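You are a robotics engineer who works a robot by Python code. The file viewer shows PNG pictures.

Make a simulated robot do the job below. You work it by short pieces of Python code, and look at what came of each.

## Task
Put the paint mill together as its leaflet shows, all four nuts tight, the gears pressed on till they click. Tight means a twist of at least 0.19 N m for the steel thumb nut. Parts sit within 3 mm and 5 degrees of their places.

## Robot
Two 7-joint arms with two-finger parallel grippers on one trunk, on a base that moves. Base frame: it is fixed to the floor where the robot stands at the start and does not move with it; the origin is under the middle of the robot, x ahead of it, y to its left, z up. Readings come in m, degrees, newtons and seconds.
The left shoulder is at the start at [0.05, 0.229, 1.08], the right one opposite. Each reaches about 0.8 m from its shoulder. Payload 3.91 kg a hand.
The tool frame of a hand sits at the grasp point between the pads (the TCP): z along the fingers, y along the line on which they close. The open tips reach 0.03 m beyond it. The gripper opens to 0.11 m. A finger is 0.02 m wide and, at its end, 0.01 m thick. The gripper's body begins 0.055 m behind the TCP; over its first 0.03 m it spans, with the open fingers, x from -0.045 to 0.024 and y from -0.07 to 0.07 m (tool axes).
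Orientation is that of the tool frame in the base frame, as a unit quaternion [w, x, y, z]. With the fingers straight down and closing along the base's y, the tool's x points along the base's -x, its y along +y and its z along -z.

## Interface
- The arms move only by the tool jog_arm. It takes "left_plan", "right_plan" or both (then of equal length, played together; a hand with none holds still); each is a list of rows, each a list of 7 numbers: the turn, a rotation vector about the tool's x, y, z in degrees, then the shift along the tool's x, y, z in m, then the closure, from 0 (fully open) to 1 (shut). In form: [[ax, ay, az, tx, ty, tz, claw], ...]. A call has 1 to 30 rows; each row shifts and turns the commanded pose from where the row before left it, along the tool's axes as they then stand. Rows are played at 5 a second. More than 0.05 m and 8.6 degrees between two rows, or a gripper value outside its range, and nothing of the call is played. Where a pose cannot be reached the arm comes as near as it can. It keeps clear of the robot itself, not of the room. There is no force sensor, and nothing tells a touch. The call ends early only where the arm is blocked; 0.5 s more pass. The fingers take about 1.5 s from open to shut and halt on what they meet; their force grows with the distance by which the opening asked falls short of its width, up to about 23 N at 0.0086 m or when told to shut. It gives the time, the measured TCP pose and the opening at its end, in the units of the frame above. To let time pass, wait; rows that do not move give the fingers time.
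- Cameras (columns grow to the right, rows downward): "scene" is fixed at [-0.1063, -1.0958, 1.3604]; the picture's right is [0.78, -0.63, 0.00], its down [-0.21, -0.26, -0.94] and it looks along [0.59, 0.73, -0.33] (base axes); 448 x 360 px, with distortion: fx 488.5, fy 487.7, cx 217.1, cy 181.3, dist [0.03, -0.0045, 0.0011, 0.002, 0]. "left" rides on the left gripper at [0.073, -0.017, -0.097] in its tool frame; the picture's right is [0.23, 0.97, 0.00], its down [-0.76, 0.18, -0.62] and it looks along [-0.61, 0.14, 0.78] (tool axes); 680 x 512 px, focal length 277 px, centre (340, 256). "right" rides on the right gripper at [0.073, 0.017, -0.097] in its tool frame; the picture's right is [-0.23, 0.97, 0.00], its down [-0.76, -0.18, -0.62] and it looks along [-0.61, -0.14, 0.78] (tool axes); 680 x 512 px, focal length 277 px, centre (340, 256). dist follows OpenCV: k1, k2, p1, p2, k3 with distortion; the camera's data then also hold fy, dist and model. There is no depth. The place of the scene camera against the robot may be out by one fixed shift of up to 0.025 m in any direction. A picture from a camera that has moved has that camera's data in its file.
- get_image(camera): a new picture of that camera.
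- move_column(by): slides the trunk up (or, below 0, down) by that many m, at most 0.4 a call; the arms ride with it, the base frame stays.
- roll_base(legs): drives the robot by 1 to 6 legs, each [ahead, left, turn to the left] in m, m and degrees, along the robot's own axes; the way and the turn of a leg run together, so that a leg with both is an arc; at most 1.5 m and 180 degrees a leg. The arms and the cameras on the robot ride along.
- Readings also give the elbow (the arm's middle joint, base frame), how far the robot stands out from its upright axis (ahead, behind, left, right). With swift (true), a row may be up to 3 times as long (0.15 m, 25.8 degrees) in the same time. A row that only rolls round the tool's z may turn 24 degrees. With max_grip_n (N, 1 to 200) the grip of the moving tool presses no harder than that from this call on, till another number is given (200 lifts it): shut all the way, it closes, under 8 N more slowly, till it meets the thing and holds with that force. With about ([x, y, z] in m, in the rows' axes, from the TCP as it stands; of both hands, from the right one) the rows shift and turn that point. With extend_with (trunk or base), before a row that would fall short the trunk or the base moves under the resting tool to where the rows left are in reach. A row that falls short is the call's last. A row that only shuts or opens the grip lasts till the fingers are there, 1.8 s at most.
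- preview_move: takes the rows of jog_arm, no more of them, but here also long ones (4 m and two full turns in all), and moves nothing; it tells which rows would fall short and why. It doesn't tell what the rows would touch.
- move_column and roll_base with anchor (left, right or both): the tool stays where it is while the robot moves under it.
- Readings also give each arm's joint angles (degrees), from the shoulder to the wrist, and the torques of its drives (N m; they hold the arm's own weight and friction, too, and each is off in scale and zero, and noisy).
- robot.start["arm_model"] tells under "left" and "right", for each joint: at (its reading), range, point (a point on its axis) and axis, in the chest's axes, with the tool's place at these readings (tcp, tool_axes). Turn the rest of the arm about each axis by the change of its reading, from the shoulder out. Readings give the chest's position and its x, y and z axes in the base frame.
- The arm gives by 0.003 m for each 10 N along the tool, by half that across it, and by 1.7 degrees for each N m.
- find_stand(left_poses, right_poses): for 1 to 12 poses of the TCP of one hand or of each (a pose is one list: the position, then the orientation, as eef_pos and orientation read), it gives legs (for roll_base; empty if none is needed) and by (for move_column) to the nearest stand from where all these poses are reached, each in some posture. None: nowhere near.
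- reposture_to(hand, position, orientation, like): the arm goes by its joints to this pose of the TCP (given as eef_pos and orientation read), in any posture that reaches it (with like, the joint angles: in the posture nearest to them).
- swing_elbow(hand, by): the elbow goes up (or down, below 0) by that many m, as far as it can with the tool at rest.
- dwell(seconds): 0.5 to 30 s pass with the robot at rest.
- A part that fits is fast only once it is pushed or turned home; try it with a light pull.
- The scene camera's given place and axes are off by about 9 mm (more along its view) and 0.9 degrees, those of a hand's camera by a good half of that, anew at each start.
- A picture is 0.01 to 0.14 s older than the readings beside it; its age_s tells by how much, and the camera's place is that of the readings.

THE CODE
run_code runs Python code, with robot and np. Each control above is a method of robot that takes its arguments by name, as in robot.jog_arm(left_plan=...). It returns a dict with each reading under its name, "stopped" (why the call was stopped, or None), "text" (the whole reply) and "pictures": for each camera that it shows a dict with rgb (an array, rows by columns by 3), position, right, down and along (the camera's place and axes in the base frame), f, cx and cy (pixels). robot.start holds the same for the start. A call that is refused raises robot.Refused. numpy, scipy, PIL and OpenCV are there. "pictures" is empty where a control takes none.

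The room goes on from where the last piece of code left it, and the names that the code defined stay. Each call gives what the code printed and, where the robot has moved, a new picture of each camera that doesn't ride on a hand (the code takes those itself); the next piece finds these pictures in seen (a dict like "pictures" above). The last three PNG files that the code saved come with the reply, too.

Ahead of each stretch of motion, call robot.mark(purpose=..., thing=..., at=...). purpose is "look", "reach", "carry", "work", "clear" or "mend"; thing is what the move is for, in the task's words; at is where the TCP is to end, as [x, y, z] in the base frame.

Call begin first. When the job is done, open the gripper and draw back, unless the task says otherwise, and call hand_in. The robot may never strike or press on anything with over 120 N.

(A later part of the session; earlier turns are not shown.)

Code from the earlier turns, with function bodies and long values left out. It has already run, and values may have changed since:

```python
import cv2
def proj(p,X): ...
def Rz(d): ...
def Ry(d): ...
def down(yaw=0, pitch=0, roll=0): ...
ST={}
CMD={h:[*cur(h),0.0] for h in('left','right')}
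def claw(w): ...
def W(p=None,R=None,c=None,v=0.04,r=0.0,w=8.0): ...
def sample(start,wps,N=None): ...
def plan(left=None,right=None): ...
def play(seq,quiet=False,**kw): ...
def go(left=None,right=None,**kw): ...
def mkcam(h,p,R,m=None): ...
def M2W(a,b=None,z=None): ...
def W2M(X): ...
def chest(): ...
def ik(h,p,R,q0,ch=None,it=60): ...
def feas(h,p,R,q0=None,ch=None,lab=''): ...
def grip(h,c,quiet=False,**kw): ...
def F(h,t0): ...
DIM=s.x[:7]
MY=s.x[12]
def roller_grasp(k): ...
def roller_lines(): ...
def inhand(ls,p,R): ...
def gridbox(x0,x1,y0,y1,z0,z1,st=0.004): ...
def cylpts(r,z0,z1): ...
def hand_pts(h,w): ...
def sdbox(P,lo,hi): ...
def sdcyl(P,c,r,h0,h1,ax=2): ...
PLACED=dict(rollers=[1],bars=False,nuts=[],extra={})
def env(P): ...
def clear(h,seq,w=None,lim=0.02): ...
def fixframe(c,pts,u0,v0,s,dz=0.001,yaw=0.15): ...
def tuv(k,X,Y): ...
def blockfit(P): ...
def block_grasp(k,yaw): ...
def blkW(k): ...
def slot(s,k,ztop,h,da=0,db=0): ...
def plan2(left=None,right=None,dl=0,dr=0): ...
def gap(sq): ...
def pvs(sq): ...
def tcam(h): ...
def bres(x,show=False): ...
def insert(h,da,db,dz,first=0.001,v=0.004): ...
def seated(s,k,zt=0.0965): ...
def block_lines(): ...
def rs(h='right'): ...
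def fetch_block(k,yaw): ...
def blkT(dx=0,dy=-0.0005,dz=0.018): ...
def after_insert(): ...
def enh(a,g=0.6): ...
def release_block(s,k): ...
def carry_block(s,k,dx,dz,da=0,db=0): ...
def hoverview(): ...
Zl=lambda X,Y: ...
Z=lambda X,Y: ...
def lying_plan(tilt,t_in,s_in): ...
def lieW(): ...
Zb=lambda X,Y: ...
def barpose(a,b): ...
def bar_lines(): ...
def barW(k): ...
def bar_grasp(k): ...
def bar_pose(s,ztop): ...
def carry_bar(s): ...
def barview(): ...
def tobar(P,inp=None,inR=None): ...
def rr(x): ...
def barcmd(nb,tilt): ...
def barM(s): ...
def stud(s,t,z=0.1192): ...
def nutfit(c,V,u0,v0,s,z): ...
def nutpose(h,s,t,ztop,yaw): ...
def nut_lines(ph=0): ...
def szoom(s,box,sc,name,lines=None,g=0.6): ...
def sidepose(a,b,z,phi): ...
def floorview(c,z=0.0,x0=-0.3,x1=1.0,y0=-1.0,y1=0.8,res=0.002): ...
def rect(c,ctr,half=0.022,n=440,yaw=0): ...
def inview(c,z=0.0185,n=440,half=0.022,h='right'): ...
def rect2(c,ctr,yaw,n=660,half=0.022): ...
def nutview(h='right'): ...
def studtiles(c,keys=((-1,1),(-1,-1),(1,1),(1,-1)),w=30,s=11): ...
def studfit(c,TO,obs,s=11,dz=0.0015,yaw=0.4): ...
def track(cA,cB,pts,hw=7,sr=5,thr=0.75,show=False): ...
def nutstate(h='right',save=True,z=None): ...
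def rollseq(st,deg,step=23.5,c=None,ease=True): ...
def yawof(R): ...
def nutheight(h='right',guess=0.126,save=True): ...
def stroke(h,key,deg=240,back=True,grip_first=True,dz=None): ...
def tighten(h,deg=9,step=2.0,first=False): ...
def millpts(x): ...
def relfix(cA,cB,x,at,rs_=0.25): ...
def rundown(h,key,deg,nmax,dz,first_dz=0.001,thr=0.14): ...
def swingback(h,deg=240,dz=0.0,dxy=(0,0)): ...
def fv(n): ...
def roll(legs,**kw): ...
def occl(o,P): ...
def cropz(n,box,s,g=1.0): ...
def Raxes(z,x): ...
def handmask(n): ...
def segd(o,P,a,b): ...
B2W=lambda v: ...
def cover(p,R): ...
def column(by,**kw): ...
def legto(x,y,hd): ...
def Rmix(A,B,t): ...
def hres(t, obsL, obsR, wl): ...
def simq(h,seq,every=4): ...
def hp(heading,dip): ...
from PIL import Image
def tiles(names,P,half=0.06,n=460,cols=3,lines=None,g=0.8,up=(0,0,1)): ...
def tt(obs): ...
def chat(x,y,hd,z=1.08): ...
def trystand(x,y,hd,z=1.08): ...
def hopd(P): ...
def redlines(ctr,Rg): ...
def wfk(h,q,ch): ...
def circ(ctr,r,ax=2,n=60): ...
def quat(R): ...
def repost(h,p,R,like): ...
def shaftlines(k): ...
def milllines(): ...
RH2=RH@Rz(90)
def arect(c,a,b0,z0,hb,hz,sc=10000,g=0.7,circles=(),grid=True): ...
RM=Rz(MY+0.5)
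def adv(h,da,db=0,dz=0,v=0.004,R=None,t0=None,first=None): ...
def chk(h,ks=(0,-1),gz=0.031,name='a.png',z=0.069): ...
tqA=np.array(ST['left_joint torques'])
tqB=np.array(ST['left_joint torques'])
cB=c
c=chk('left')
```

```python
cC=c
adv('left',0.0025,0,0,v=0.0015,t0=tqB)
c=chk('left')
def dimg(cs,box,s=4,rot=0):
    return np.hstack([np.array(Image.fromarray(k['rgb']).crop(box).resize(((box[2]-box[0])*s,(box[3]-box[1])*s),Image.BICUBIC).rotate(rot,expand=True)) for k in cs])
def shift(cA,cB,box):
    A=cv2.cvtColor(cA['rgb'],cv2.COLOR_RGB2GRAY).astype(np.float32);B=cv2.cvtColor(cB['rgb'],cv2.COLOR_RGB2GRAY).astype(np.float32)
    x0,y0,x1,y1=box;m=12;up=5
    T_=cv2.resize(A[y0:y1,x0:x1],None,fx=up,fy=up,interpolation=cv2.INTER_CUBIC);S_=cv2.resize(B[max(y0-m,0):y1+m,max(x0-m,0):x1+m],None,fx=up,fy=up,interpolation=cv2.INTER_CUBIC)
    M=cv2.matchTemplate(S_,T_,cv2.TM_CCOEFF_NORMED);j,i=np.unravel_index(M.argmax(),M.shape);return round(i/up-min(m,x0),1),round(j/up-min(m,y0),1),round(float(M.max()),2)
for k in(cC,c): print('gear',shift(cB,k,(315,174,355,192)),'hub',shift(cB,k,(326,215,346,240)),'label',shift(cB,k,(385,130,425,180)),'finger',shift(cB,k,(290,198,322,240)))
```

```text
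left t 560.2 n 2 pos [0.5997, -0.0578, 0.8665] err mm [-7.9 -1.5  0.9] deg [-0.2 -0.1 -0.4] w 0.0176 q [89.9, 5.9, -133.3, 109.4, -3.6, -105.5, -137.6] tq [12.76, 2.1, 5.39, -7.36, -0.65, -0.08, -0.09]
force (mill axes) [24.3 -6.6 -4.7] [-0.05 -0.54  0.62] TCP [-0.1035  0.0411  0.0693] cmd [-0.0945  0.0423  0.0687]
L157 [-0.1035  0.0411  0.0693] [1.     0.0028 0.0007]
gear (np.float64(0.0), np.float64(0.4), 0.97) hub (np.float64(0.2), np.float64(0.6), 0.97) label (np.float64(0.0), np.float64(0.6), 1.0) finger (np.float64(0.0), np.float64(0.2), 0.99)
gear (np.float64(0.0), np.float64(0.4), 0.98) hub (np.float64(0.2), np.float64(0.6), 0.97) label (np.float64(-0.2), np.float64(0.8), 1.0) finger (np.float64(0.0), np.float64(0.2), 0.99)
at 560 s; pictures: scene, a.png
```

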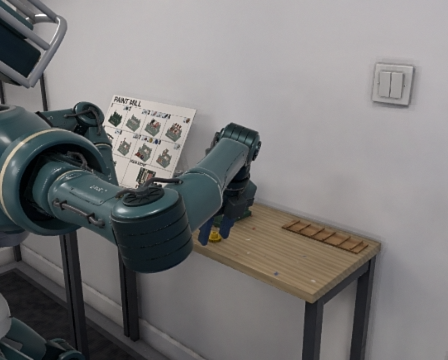

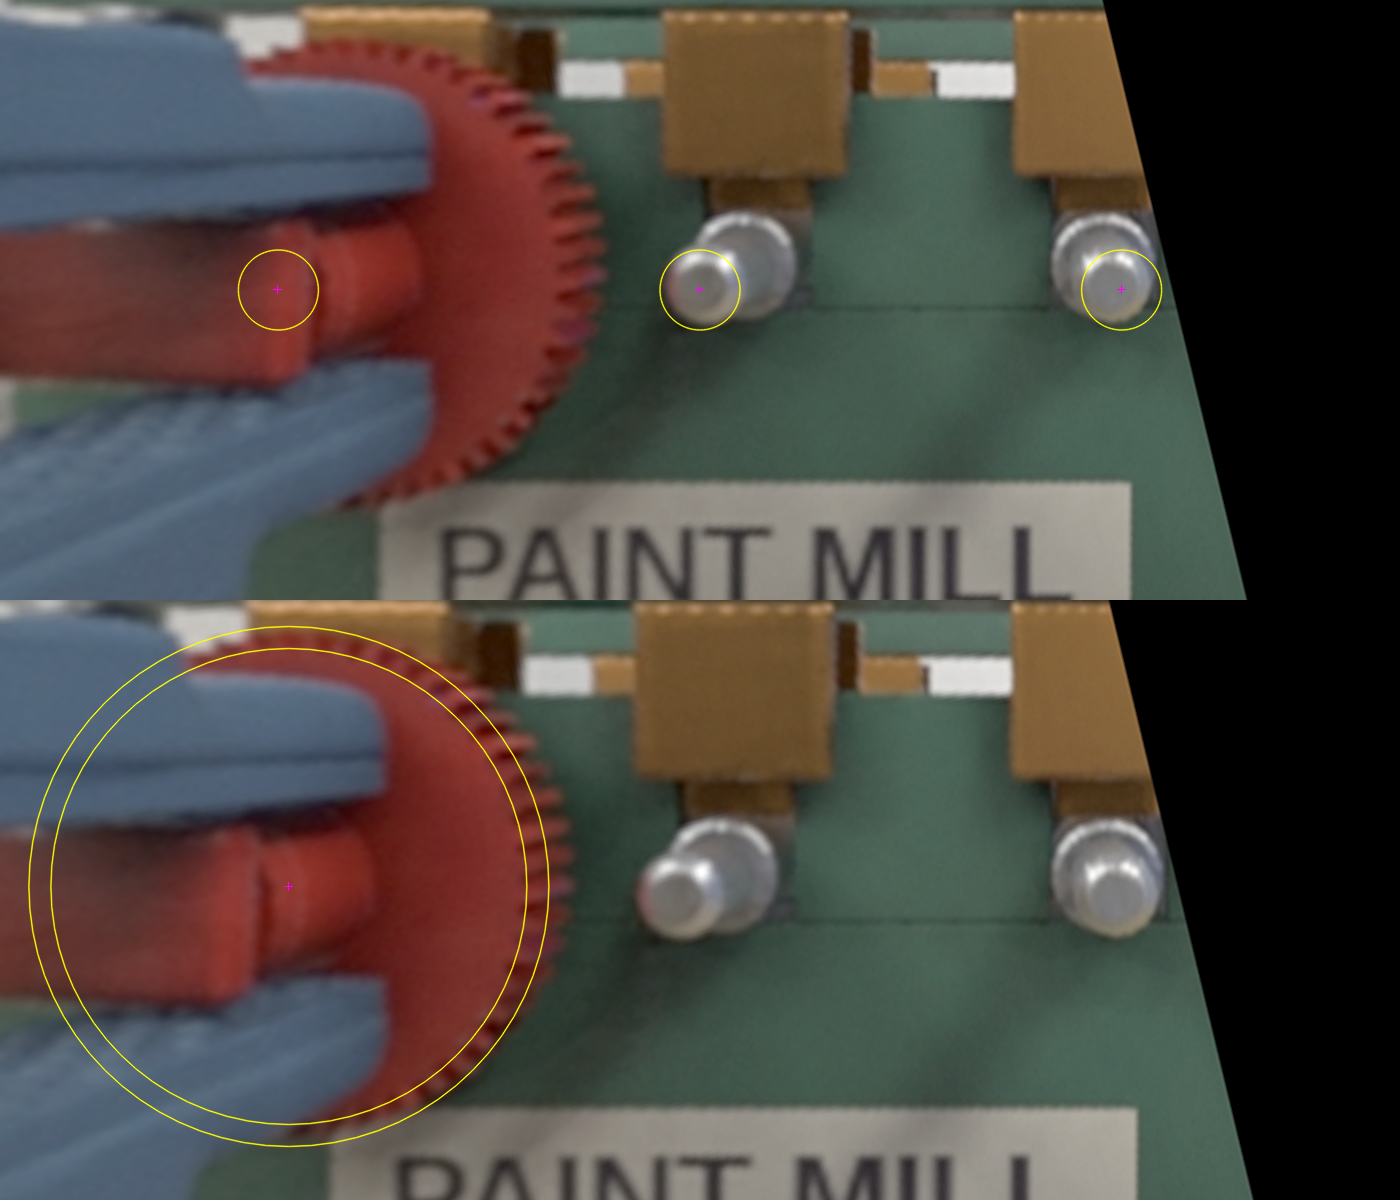

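```python
cD=c
adv('left',-0.0115,0,0,v=0.003,t0=tqB)
c=chk('left')
for k in(c,): print('gear',shift(cB,k,(315,174,355,192)),'hub',shift(cB,k,(326,215,346,240)),'label',shift(cB,k,(385,130,425,180)),'finger',shift(cB,k,(290,198,322,240)))
```

```text
left t 561.4 n 5 pos [0.5996, -0.0576, 0.8665] err mm [ 3.4 -0.4  0.9] deg [-0.2 -0.1 -0.4] w 0.0176 q [90.0, 5.9, -133.4, 109.8, -3.7, -105.9, -137.6] tq [9.25, -1.02, 5.49, 1.06, -0.61, -0.8, -0.11]
force (mill axes) [-3.8 -1.1  2. ] [-0.03  0.21  0.22] TCP [-0.1037  0.0413  0.0693] cmd [-0.106   0.0422  0.0687]
L158 [-0.1037  0.0413  0.0693] [1.     0.0027 0.0009]
gear (np.float64(0.0), np.float64(0.4), 0.97) hub (np.float64(0.0), np.float64(0.6), 0.96) label (np.float64(0.0), np.float64(0.2), 1.0) finger (np.float64(0.0), np.float64(0.2), 0.99)
at 561 s; pictures: scene, a.png
```

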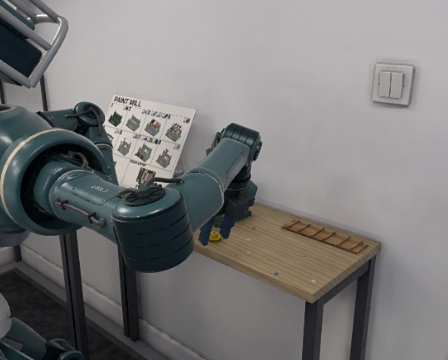

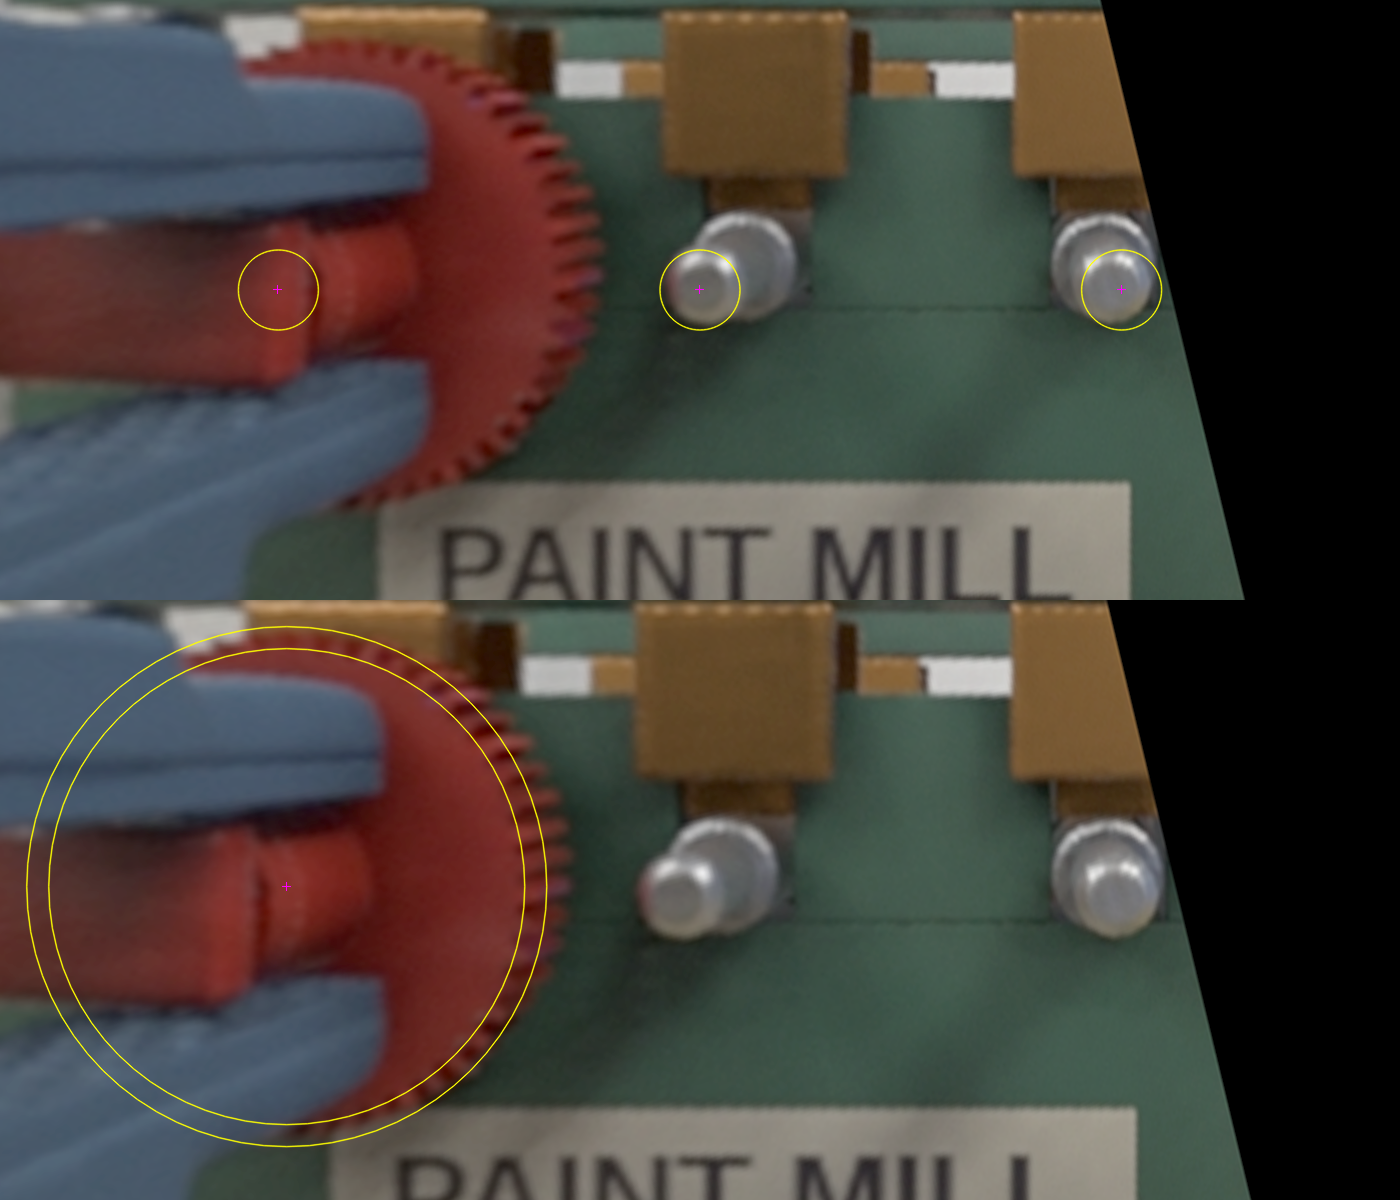

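```python
adv('left',-0.0012,0,0,v=0.002,t0=tqB)
c=chk('left')
for k in(c,): print('gear',shift(cB,k,(315,174,355,192)),'hub',shift(cB,k,(326,215,346,240)),'label',shift(cB,k,(385,130,425,180)),'finger',shift(cB,k,(290,198,322,240)))
```

```text
left t 561.8 n 1 pos [0.5969, -0.0569, 0.8667] err mm [1.9 0.4 1.1] deg [-0.2 -0.1 -0.4] w 0.0176 q [90.0, 5.9, -133.4, 109.9, -3.7, -106.2, -137.6] tq [9.38, -1.39, 5.38, 2.51, -0.41, -0.75, -0.19]
force (mill axes) [-7.5  0.2  3.8] [0.06 0.66 0.06] TCP [-0.1061  0.0429  0.0695] cmd [-0.1072  0.0421  0.0687]
L159 [-0.1061  0.0429  0.0695] [1.     0.0035 0.0018]
gear (np.float64(0.0), np.float64(0.4), 0.97) hub (np.float64(0.2), np.float64(0.6), 0.96) label (np.float64(-0.4), np.float64(-0.2), 1.0) finger (np.float64(0.0), np.float64(0.2), 1.0)
at 562 s; pictures: scene, a.png
```

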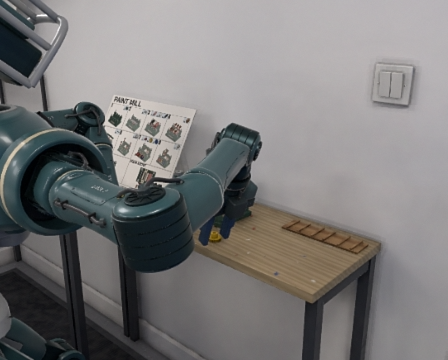

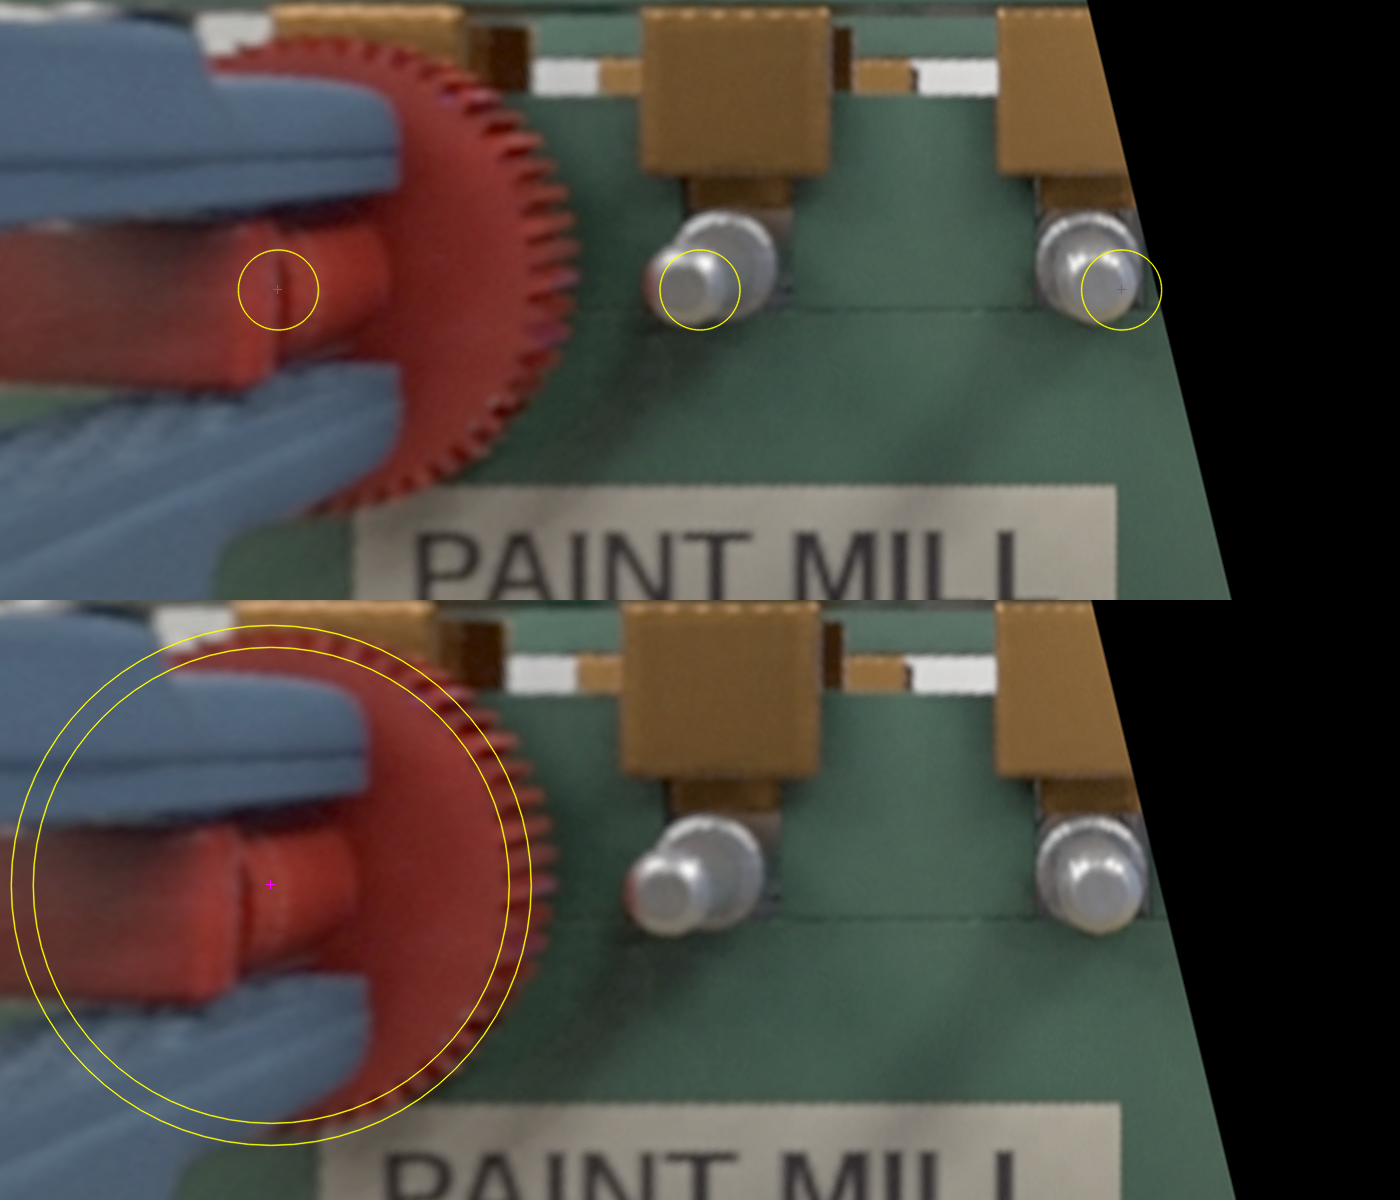

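```python
def redd(P):
    M=W2M(P);b=DIM[6]
    return np.minimum.reduce([sdcyl(M,[b,0.069],0.026,-0.072,-0.063,0),sdcyl(M,[b,0.069],0.009,-0.09,-0.07,0),sdbox(M,[-0.096,b-0.008,0.061],[-0.089,b+0.037,0.077]),sdcyl(M,[b+0.03,0.069],0.006,-0.118,-0.09,0)])
PLACED['extra']['red']=redd
YEL=np.array([0.6001,-0.2339,0.806])
st=(CMD['left'][0]+RM@[0.003,0,0],CMD['left'][1],claw(0.03))
YY=175
w1=[W(M2W(-0.155,0.040,0.072),RH2,v=0.02,r=0.015),W(M2W(-0.165,-0.03,0.11),Rmix(RH2,down(YY),0.4),claw(0.034),v=0.04,r=0.04),W(YEL+[-0.01,0.0,0.125],Rmix(RH2,down(YY),0.9),v=0.04,r=0.02),W(YEL+[0,0,0.085],down(YY),v=0.03)]
s1=sample(st,w1);clear('left',s1,lim=0.03);simq('left',s1,3)
s2=sample(s1[-1],[W(YEL+[0,0,0.034],v=0.012)]);clear('left',s2)
pvs({'left':s1+s2});gap({'left':s1+s2,'right':[tuple(CMD['right'])]*len(s1+s2)})
```

```text
left 18 {'finger/frame': (0.0241, 0), 'finger/roller': (0.0087, 0), 'finger/bar': (0.0242, 0), 'finger/nut': (0.0299, 0), 'finger/hopper': (0.0091, 0), 'finger/red': (0.0057, 0), 'body/table': (0.0093, 0), 'body/hopper': (0.0153, 0)}
left [  90.    5. -133.  111.   -3. -108. -138.] [0.47 0.08 1.06] 
left [  87.    3. -125.  116.    3. -117. -139.] [0.47 0.07 1.05] 
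left [  81.    1. -104.  110.   19. -119. -139.] [0.46 0.05 1.03] 
left [  76.   -6.  -87.   97.   32. -121. -136.] [0.45 0.02 1.01] 
left [  74.  -14.  -72.   78.   40. -119. -134.] [ 0.44 -0.02  1.  ] 
left [  75.  -22.  -59.   57.   46. -114. -130.] [ 0.43 -0.06  1.02] 
left [  72.  -22.  -55.   50.   48. -108. -129.] [ 0.42 -0.06  1.  ] 
left 6 {'body/nut': (0.016, 3), 'finger/yel': (-0.0011, 5), 'finger/table': (0.013, 5), 'cam/nut': (0.0158, 5)}
left hand would fall short: row 6, 7, 8, 9, 10, 11, 12, 13, 14, 15, 16 (row 6: joint 6, 7 at its end (1 is at the shoulder); short by 0.004 m and 2.0 degrees; another posture of the arm reaches the last pose; with extend_with the robot looks for a place from which the rows are in reach)
hand gap 0.096
at 562 s; pictures: scene
```

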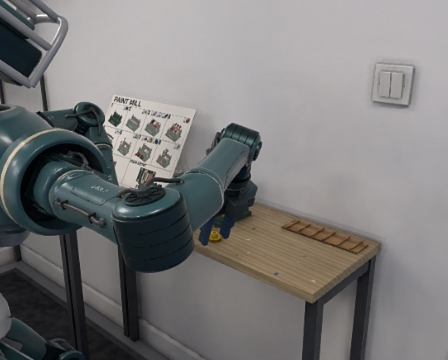

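```python
def jpath(h,p0,R0_,q0,p1,R1,q1,n=8,c0=None,c1=None,v=0.04,w=8):
    "waypoints that follow a straight line in the joints"
    qa,e=ik(h,p0,R0_,q0);qb,e2=ik(h,p1,R1,q1);print('q',qa.round(),qb.round(),round(e,5),round(e2,5));ws=[]
    for t in np.linspace(0,1,n+1)[1:]:
        p_,R_,_=wfk(h,qa+(qb-qa)*t,chest());ws.append(W(p_,R_,None if c1 is None else c0+(c1-c0)*t,v=v,w=w,r=0.01 if t<1 else 0))
    ws[-1]['p']=np.array(p1,float);ws[-1]['R']=R1
    return ws
feas('left',YEL+[0,0,0.085],down(YY),[92,0,-100,85,85,-80,-115])
pA=M2W(-0.15,0.040,0.074)
w1=[W(pA,RH2,v=0.02,r=0.012)]+jpath('left',pA,RH2,ST['left_joint angles'],YEL+[0,0,0.10],down(YY),[94,2,-102,80,90,-80,-120],c0=claw(0.03),c1=claw(0.034))
w1[-1]['r']=0.01;w1.append(W(YEL+[0,0,0.08],v=0.02))
for w_ in w1: print(W2M(w_['p']).round(3),None if w_['R'] is None else w_['R'][:,2].round(2))
s1=sample(st,w1);clear('left',s1[3:],lim=0.03);simq('left',s1,3)
s2=sample(s1[-1],[W(YEL+[0,0,0.034],v=0.012)])
pvs({'left':s1+s2});gap({'left':s1+s2,'right':[tuple(CMD['right'])]*len(s1+s2)})
```

```text
best margin 6 [  89.  -17.  -87.   50.   87.  -92. -122.] elbow [0.44 0.02 1.07] share ok 0.18
q [  89.    4. -133.  116.   -3. -115. -138.] [  96.  -17.  -96.   50.   99.  -88. -123.] 0.0 1e-05
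[-0.15   0.04   0.074] [ 1.    0.08 -0.  ]
[-0.118  0.034  0.07 ] [ 0.97  0.23 -0.09]
[-0.094  0.028  0.068] [ 0.91  0.37 -0.2 ]
[-0.079  0.019  0.066] [ 0.81  0.48 -0.35]
[-0.074  0.004  0.064] [ 0.67  0.52 -0.52]
[-0.077 -0.018  0.065] [ 0.52  0.5  -0.7 ]
[-0.086 -0.05   0.071] [ 0.34  0.4  -0.85]
[-0.1   -0.09   0.085] [ 0.17  0.23 -0.96]
[-0.115 -0.134  0.109] [ 0.  0. -1.]
[-0.115 -0.134  0.089] None
left 16 {'finger/frame': (-0.008, 3), 'finger/roller': (-0.0051, 10), 'finger/bar': (0.0015, 5), 'finger/hopper': (0.0187, 0), 'finger/red': (-0.0045, 1), 'body/table': (0.0152, 0), 'body/hopper': (0.0222, 1), 'finger/stud': (0.0222, 2), 'finger/nut': (0.0207, 11), 'finger/table': (0.0243, 6), 'body/roller': (0.0253, 5), 'cam/nut': (0.0232, 6), 'body/bar': (0.027, 7), 'body/nut': (0.0181, 9), 'body/stud': (0.0295, 9)}
left [  90.    5. -133.  111.   -3. -108. -138.] [0.47 0.08 1.06] 
left [  86.    3. -125.  108.    6. -112. -141.] [0.47 0.07 1.05] 
left [  82.    0. -109.   92.   21. -110. -143.] [0.47 0.05 1.03] 
left [  78.   -4.  -94.   79.   33. -111. -141.] [0.46 0.02 1.01] 
left [  76.  -11.  -80.   67.   43. -110. -137.] [ 0.45 -0.01  1.01] 
left [  75.  -17.  -67.   55.   51. -109. -131.] [ 0.43 -0.04  1.01] 
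left [  74.  -21.  -60.   50.   55. -105. -127.] [ 0.43 -0.06  1.01] 
every row is in reach
hand gap 0.133
at 562 s; pictures: scene
```

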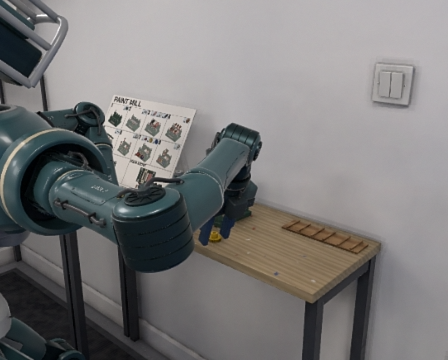

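```python
YY=165
def rp(pitch,yaw,roll_): return Rz(MY+yaw)@Ry(pitch)@hp(0,0)@Rz(roll_)   # pitch 0 level, 90 down
print(np.abs(rp(90,0,184.25-YY)-down(YY)).max())
w1=[W(M2W(-0.143,0.038,0.072),RH2,v=0.02,r=0.012),W(M2W(-0.143,0.005,0.092),rp(25,-8,70),claw(0.034),v=0.04,r=0.02),W(M2W(-0.135,-0.06,0.105),rp(60,-8,40),v=0.04,r=0.03),W(YEL+[-0.004,0.008,0.105],rp(87,0,22),v=0.04,r=0.012),W(YEL+[0,0,0.08],down(YY),v=0.02)]
s1=sample(st,w1);clear('left',s1[3:],lim=0.03);simq('left',s1,3)
s2=sample(s1[-1],[W(YEL+[0,0,0.034],v=0.012)]);clear('left',s2)
pvs({'left':s1+s2});gap({'left':s1+s2,'right':[tuple(CMD['right'])]*len(s1+s2)})
for i in range(0,len(s1),3): feas('left',s1[i][0],s1[i][1],[85,0,-110,90,30,-105,-130],lab=str(i))
```

```text
6.960078912376932e-05
left 16 {'finger/hopper': (0.0294, 0), 'finger/red': (0.0188, 0), 'finger/roller': (0.0242, 8), 'body/nut': (0.0236, 15)}
left [  90.    5. -133.  111.   -3. -108. -138.] [0.47 0.08 1.06] 
left [  90.    8. -125.  119.    3. -106. -137.] [0.47 0.09 1.07] 
left [  90.   14. -111.  120.   19.  -92. -137.] [0.47 0.12 1.07] 
left [  87.   10.  -96.  110.   41.  -91. -136.] [0.47 0.1  1.06] 
left [  84.    4.  -85.   95.   58.  -92. -135.] [0.47 0.07 1.05] 
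left [  84.   -9.  -79.   70.   70.  -97. -133.] [0.46 0.   1.05] 
left [  82.  -17.  -77.   50.   74.  -97. -133.] [ 0.44 -0.04  1.04] 
left 5 {'body/nut': (0.0082, 4), 'finger/yel': (-0.0011, 4), 'body/stud': (0.0143, 4), 'body/bar': (0.0129, 3), 'finger/table': (0.013, 4), 'body/frame': (0.018, 4)}
every row is in reach
hand gap 0.145
0 best margin 23 [  2.  -0. -41. 111. -66. -47. 148.] elbow [0.17 0.1  0.77] share ok 0.3
3 best margin 25 [  8.   4. -50. 119. -51. -66. 147.] elbow [0.2  0.12 0.77] share ok 0.33
6 best margin 24 [  93.   12. -113.  120.   21.  -91. -134.] elbow [0.45 0.18 1.09] share ok 0.33
9 best margin 30 [ 101.    7. -108.  110.   50.  -81. -127.] elbow [0.45 0.15 1.13] share ok 0.33
12 best margin 27 [  89.    4.  -90.   95.   62.  -88. -133.] elbow [0.46 0.13 1.07] share ok 0.3
15 best margin 15 [  90.   -8.  -87.   70.   79.  -91. -131.] elbow [0.45 0.07 1.08] share ok 0.25
18 best margin 6 [  91.  -17.  -92.   50.   92.  -89. -132.] elbow [0.44 0.02 1.08] share ok 0.18
at 562 s; pictures: scene
```

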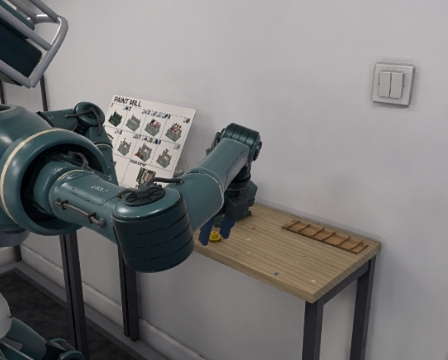

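```python
YY=178
robot.mark(purpose='clear',thing='red crank gear',at=list(map(float,M2W(-0.143,0.038,0.072))))
go(left=[W(CMD['left'][0]+RM@[0.003,0,0],v=0.004)],quiet=True)
grip('left',claw(0.03))
cRel=chk('left',name='b.png')
robot.mark(purpose='reach',thing='yellow gear',at=list(map(float,YEL+[0,0,0.034])))
w1=[W(M2W(-0.143,0.040,0.071),RH2,v=0.02,r=0.012),W(M2W(-0.143,0.005,0.092),rp(25,-8,68),claw(0.034),v=0.04,r=0.02),W(M2W(-0.135,-0.06,0.105),rp(60,-8,32),v=0.04,r=0.03),W(YEL+[-0.004,0.008,0.10],rp(87,0,9),v=0.04,r=0.012),W(YEL+[0,0,0.068],down(YY),v=0.02)]
sq=plan(left=w1);clear('left',sq['left'][3:],lim=0.02)
if pvs(sq): play(sq)
c,p,R=rs('left');Image.fromarray(c['rgb']).resize((1360,1024),Image.BICUBIC).save('l.png');print(c['name'],p)
```

```text
left t 562.9 n 1 pos [0.5973, -0.0572, 0.8644] err mm [-0.7 -0.1 -1.2] deg [-0.2 -0.2  0.2] w 0.0304 q [89.7, 5.6, -133.2, 109.4, -3.4, -106.4, -137.7] tq [10.51, -1.31, 5.47, 0.51, -0.76, -0.45, -0.12]
L160 [-0.1048  0.0424  0.0686] [0.9999 0.0126 0.0039]
left 17 {'finger/red': (0.0183, 0)}
every row is in reach
left t 567.4 n 20 pos [0.5998, -0.2344, 0.8736] err mm [-0.3 -0.5 -0.4] deg [ 0.2 -0.2 -0.1] w 0.0344 q [79.5, -17.8, -74.4, 49.7, 69.8, -97.6, -120.9] tq [11.32, -1.89, 4.85, 3.32, 0.02, -0.08, -0.05]
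L161 [ 0.5998 -0.2339  0.8737]
at 567 s; pictures: scene, b.png, l.png
```

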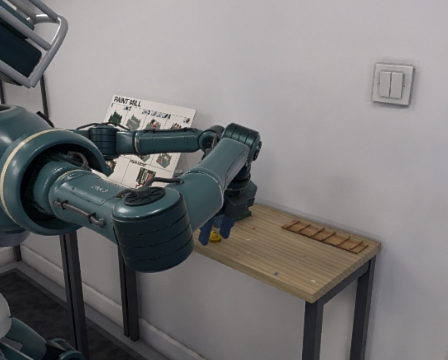

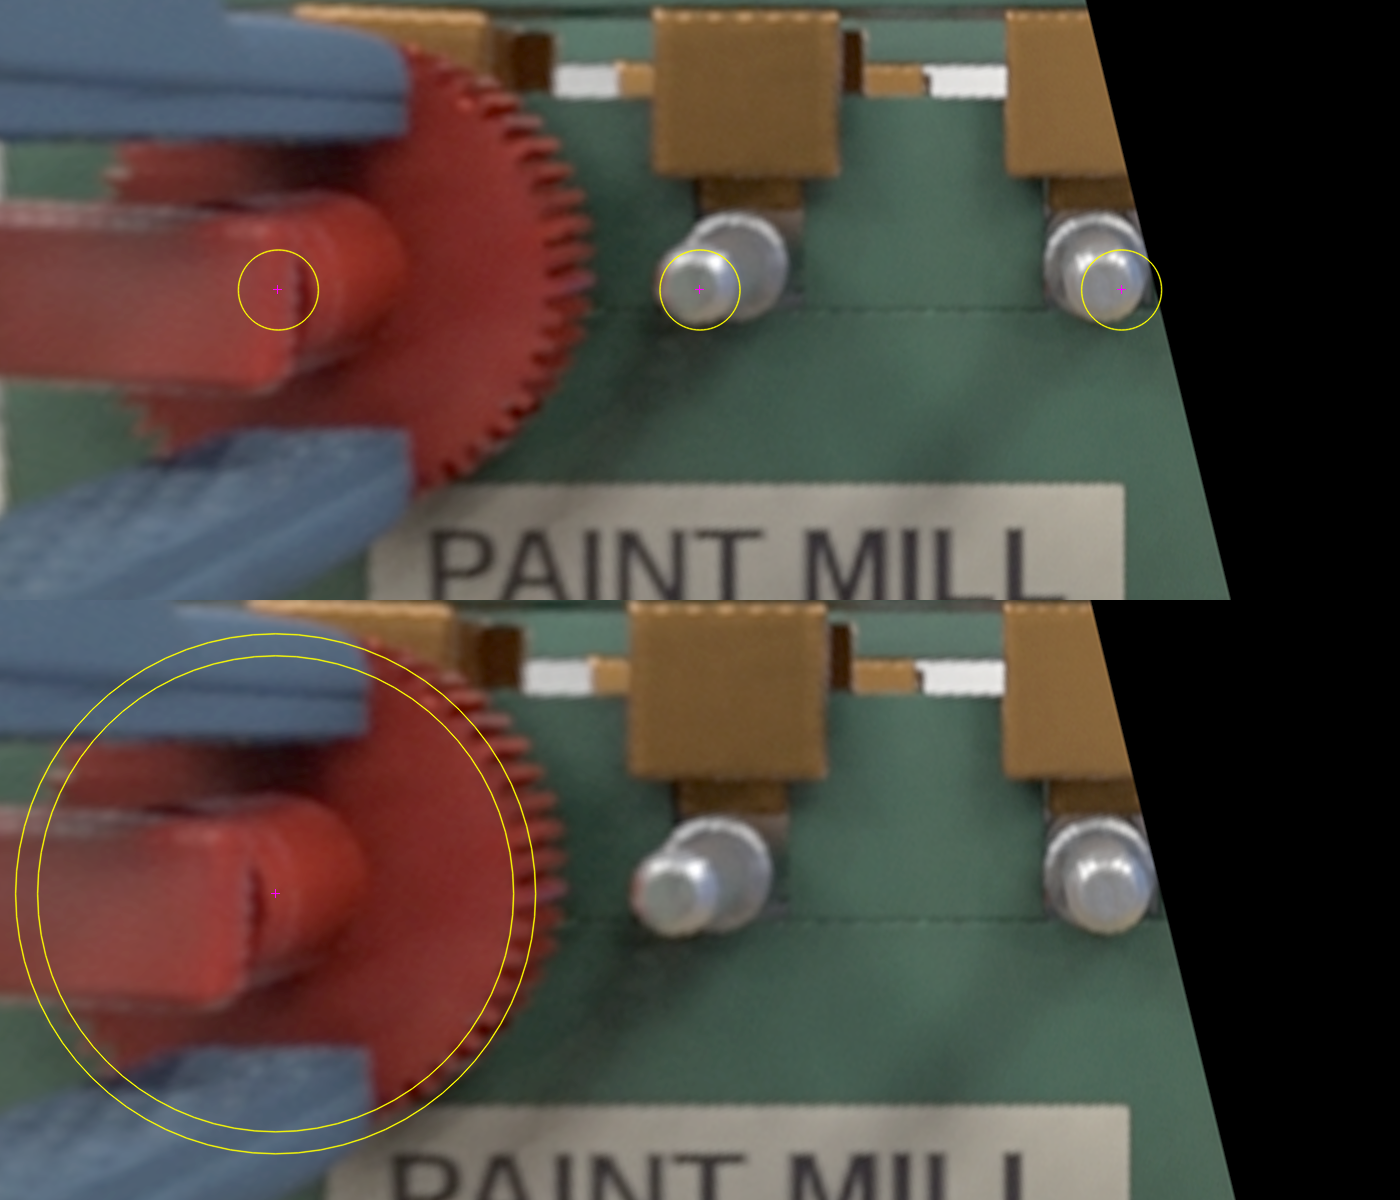

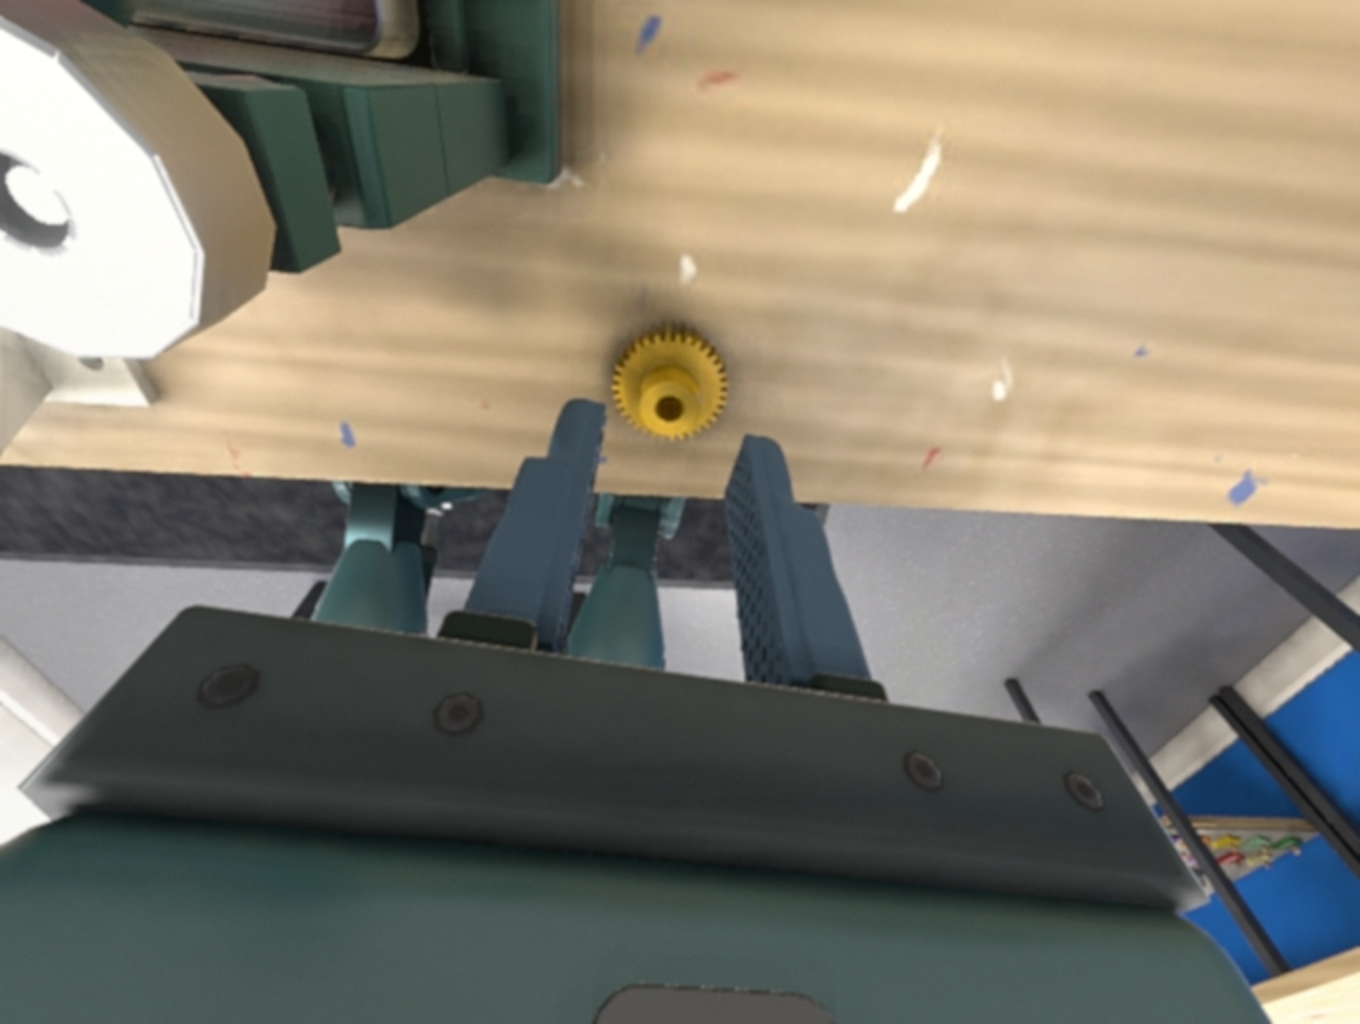

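```python
def trect(c,h,z,half=0.03,sc=15000,circles=(),g=0.8):
    "rectified on the tool plane z; picture up = tool +x, right = tool +y"
    t=mkcam(h,np.zeros(3),np.eye(3));n=int(2*half*sc);Y,X=np.meshgrid(-half+(np.arange(n)+.5)/sc,half-(np.arange(n)+.5)/sc)
    m=proj(t,np.stack([X,Y,0*X+z],-1).reshape(-1,3)).reshape(n,n,2).astype(np.float32);im=enh(cv2.remap(c['rgb'],m[...,0],m[...,1],cv2.INTER_CUBIC),g)
    for x,y,r in circles:
        u=(int(round(((y+half)*sc-.5)*16)),int(round(((half-x)*sc-.5)*16)));cv2.circle(im,u,int(r*sc*16),(0,255,255),1,cv2.LINE_AA,4);cv2.drawMarker(im,(u[0]//16,u[1]//16),(255,0,255),0,8,1)
    return im
def phase(c,h,z,ctr,r,ang,Ns):
    t=mkcam(h,np.zeros(3),np.eye(3));th=np.radians(np.arange(ang[0],ang[1],0.25))
    g=c['rgb'].astype(np.float32).max(2);v=0
    for rr in np.atleast_1d(r):
        m=proj(t,np.stack([ctr[0]+rr*np.cos(th),ctr[1]+rr*np.sin(th),0*th+z],1)).astype(np.float32);v=v+cv2.remap(g,m[None,:,0],m[None,:,1],cv2.INTER_CUBIC)[0]
    v=v-np.polyval(np.polyfit(th,v,4),th);v*=np.hanning(len(v))
    for N in Ns:
        Z=(v*np.exp(1j*N*th)).sum();print('N',N,'amp %.0f'%abs(Z),'bright at %.2f deg (of %.2f)'%(np.degrees(np.angle(Z))/N,360/N))
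zt=p[2]-0.806
Image.fromarray(np.hstack([trect(c,'left',zt,0.023,circles=[(0,0,0.018),(0,0,0.0158),(0,0,0.009)]),trect(c,'left',zt-0.012,0.023,circles=[(0,0,0.009),(0,0,0.0043)])])).save('a.png')
phase(c,'left',zt,(0,0),[0.0162,0.0167],(-100,100),range(31,37))
```

```text
N 31 amp 8996 bright at -4.76 deg (of 11.61)
N 32 amp 11024 bright at -4.45 deg (of 11.25)
N 33 amp 9304 bright at -4.13 deg (of 10.91)
N 34 amp 4909 bright at -3.73 deg (of 10.59)
N 35 amp 1054 bright at -2.58 deg (of 10.29)
N 36 amp 886 bright at 1.03 deg (of 10.00)
at 567 s; pictures: a.png
```

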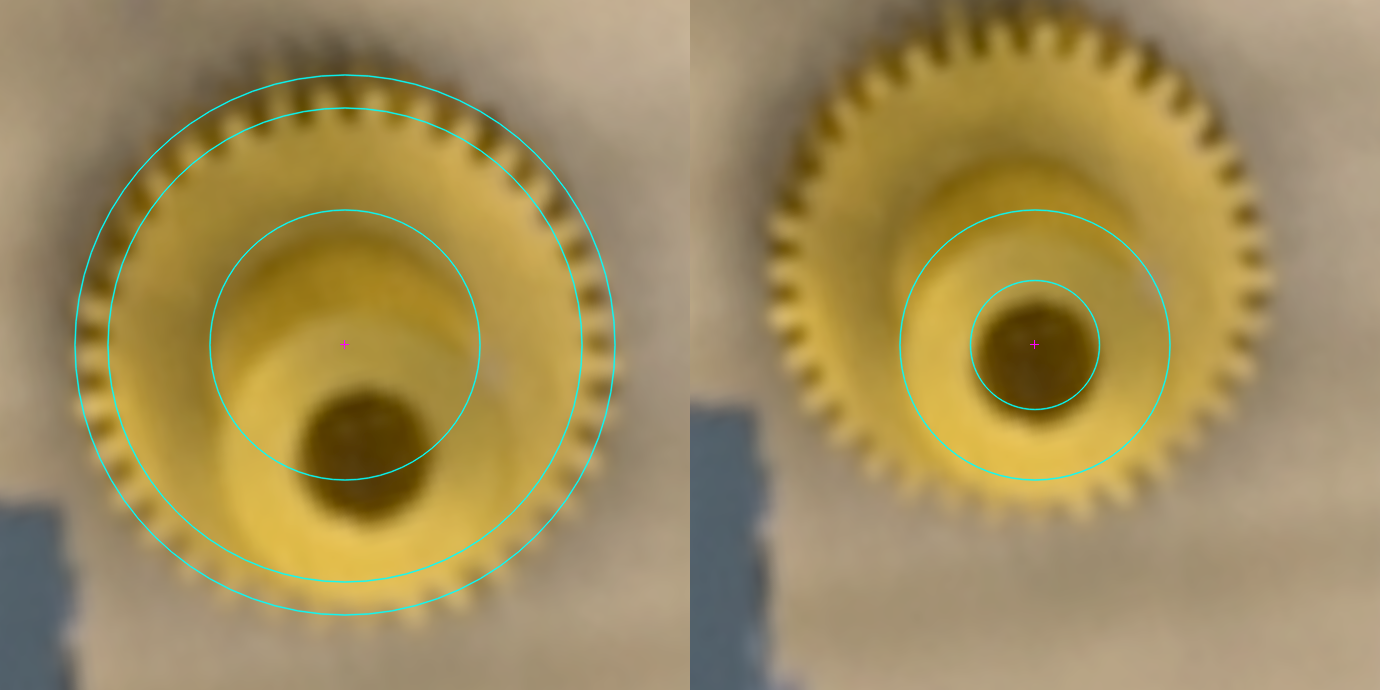

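```python
tgt=CMD['left'][0]+CMD['left'][1]@[-0.0012,0.0002,0];tgt[2]=0.8402
tq0=np.array(ST['left_joint torques'])
go(left=[W(tgt+[0,0,0.008],c=claw(0.030),v=0.012),W(tgt,v=0.005)]);print(F('left',tq0))
c1,p,R=rs('left')
a1=trect(c1,'left',p[2]-0.806,0.023,circles=[(0,0,0.018),(0,0,0.0158),(0,0,0.009)])
Image.fromarray(np.hstack([a1,trect(c1,'left',p[2]-0.818,0.023,circles=[(0,0,0.009),(0,0,0.0043)])])).save('a.png');print(p)
```

```text
left t 568.9 n 5 pos [0.5993, -0.234, 0.8392] err mm [ 0.4  0.1 -1. ] deg [-0.1  0.   0.1] w 0.0304 q [76.1, -17.5, -76.1, 49.3, 68.0, -94.6, -121.4] tq [11.47, -2.99, 5.16, 3.68, 0.09, -0.05, -0.11]
(array([-0.4717, -1.3231,  0.8543]), array([ 0.1626, -0.0295, -0.0572]))
[ 0.5988 -0.2335  0.8393]
at 569 s; pictures: scene, a.png
```

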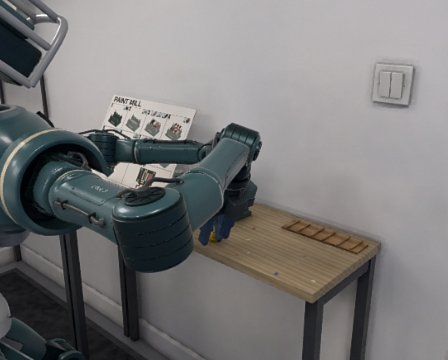

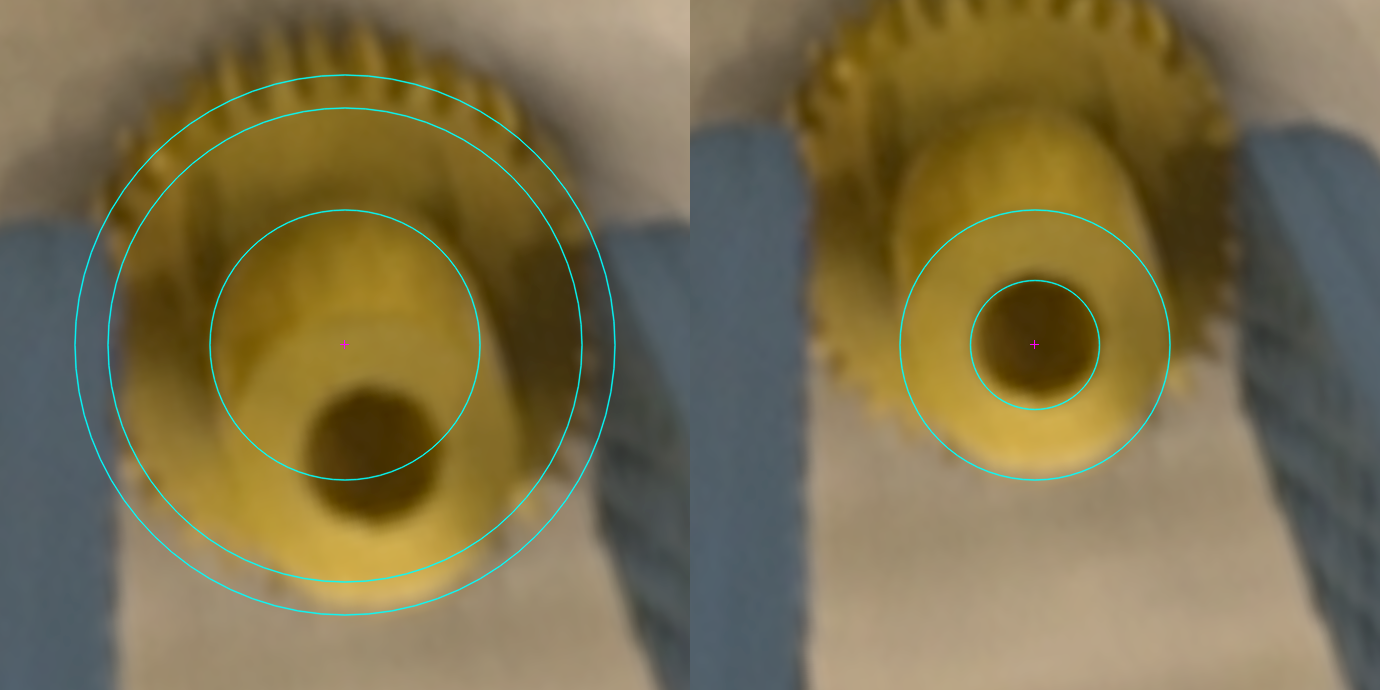

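```python
grip('left',1.0,max_grip_n=14)
c0,_,_=rs('left')
robot.mark(purpose='carry',thing='yellow gear',at=list(map(float,M2W(-0.105,0,0.069))))
go(left=[W(CMD['left'][0]+[0,0,0.008],v=0.005),W(CMD['left'][0]+[-0.004,0,0.035],v=0.012)])
c,p,R=rs('left');print(c0['name'],c['name']);cY=c
Image.fromarray(np.hstack([trect(k,'left',0.0333,0.023,circles=[(0,0,0.018),(0,0,0.0158),(0,0,0.009)]) for k in(c0,c)])).save('a.png')
```

```text
left t 570.1 n 1 pos [0.5993, -0.2341, 0.8394] err mm [ 0.4 -0.  -0.8] deg [-0.1 -0.1 -0.1] w 0.0158 q [76.1, -17.5, -76.1, 49.3, 68.0, -94.6, -121.4] tq [11.4, -2.96, 4.96, 3.64, 0.07, -0.01, -0.09]
left t 571.4 n 5 pos [0.5934, -0.2358, 0.8754] err mm [-1.5 -1.7  0.2] deg [-0.1 -0.1 -0.1] w 0.0158 q [78.9, -17.1, -73.7, 52.0, 69.4, -98.4, -119.7] tq [11.39, -3.02, 5.04, 3.11, 0.15, -0.08, -0.17]
L163 L164
at 571 s; pictures: scene, a.png
```

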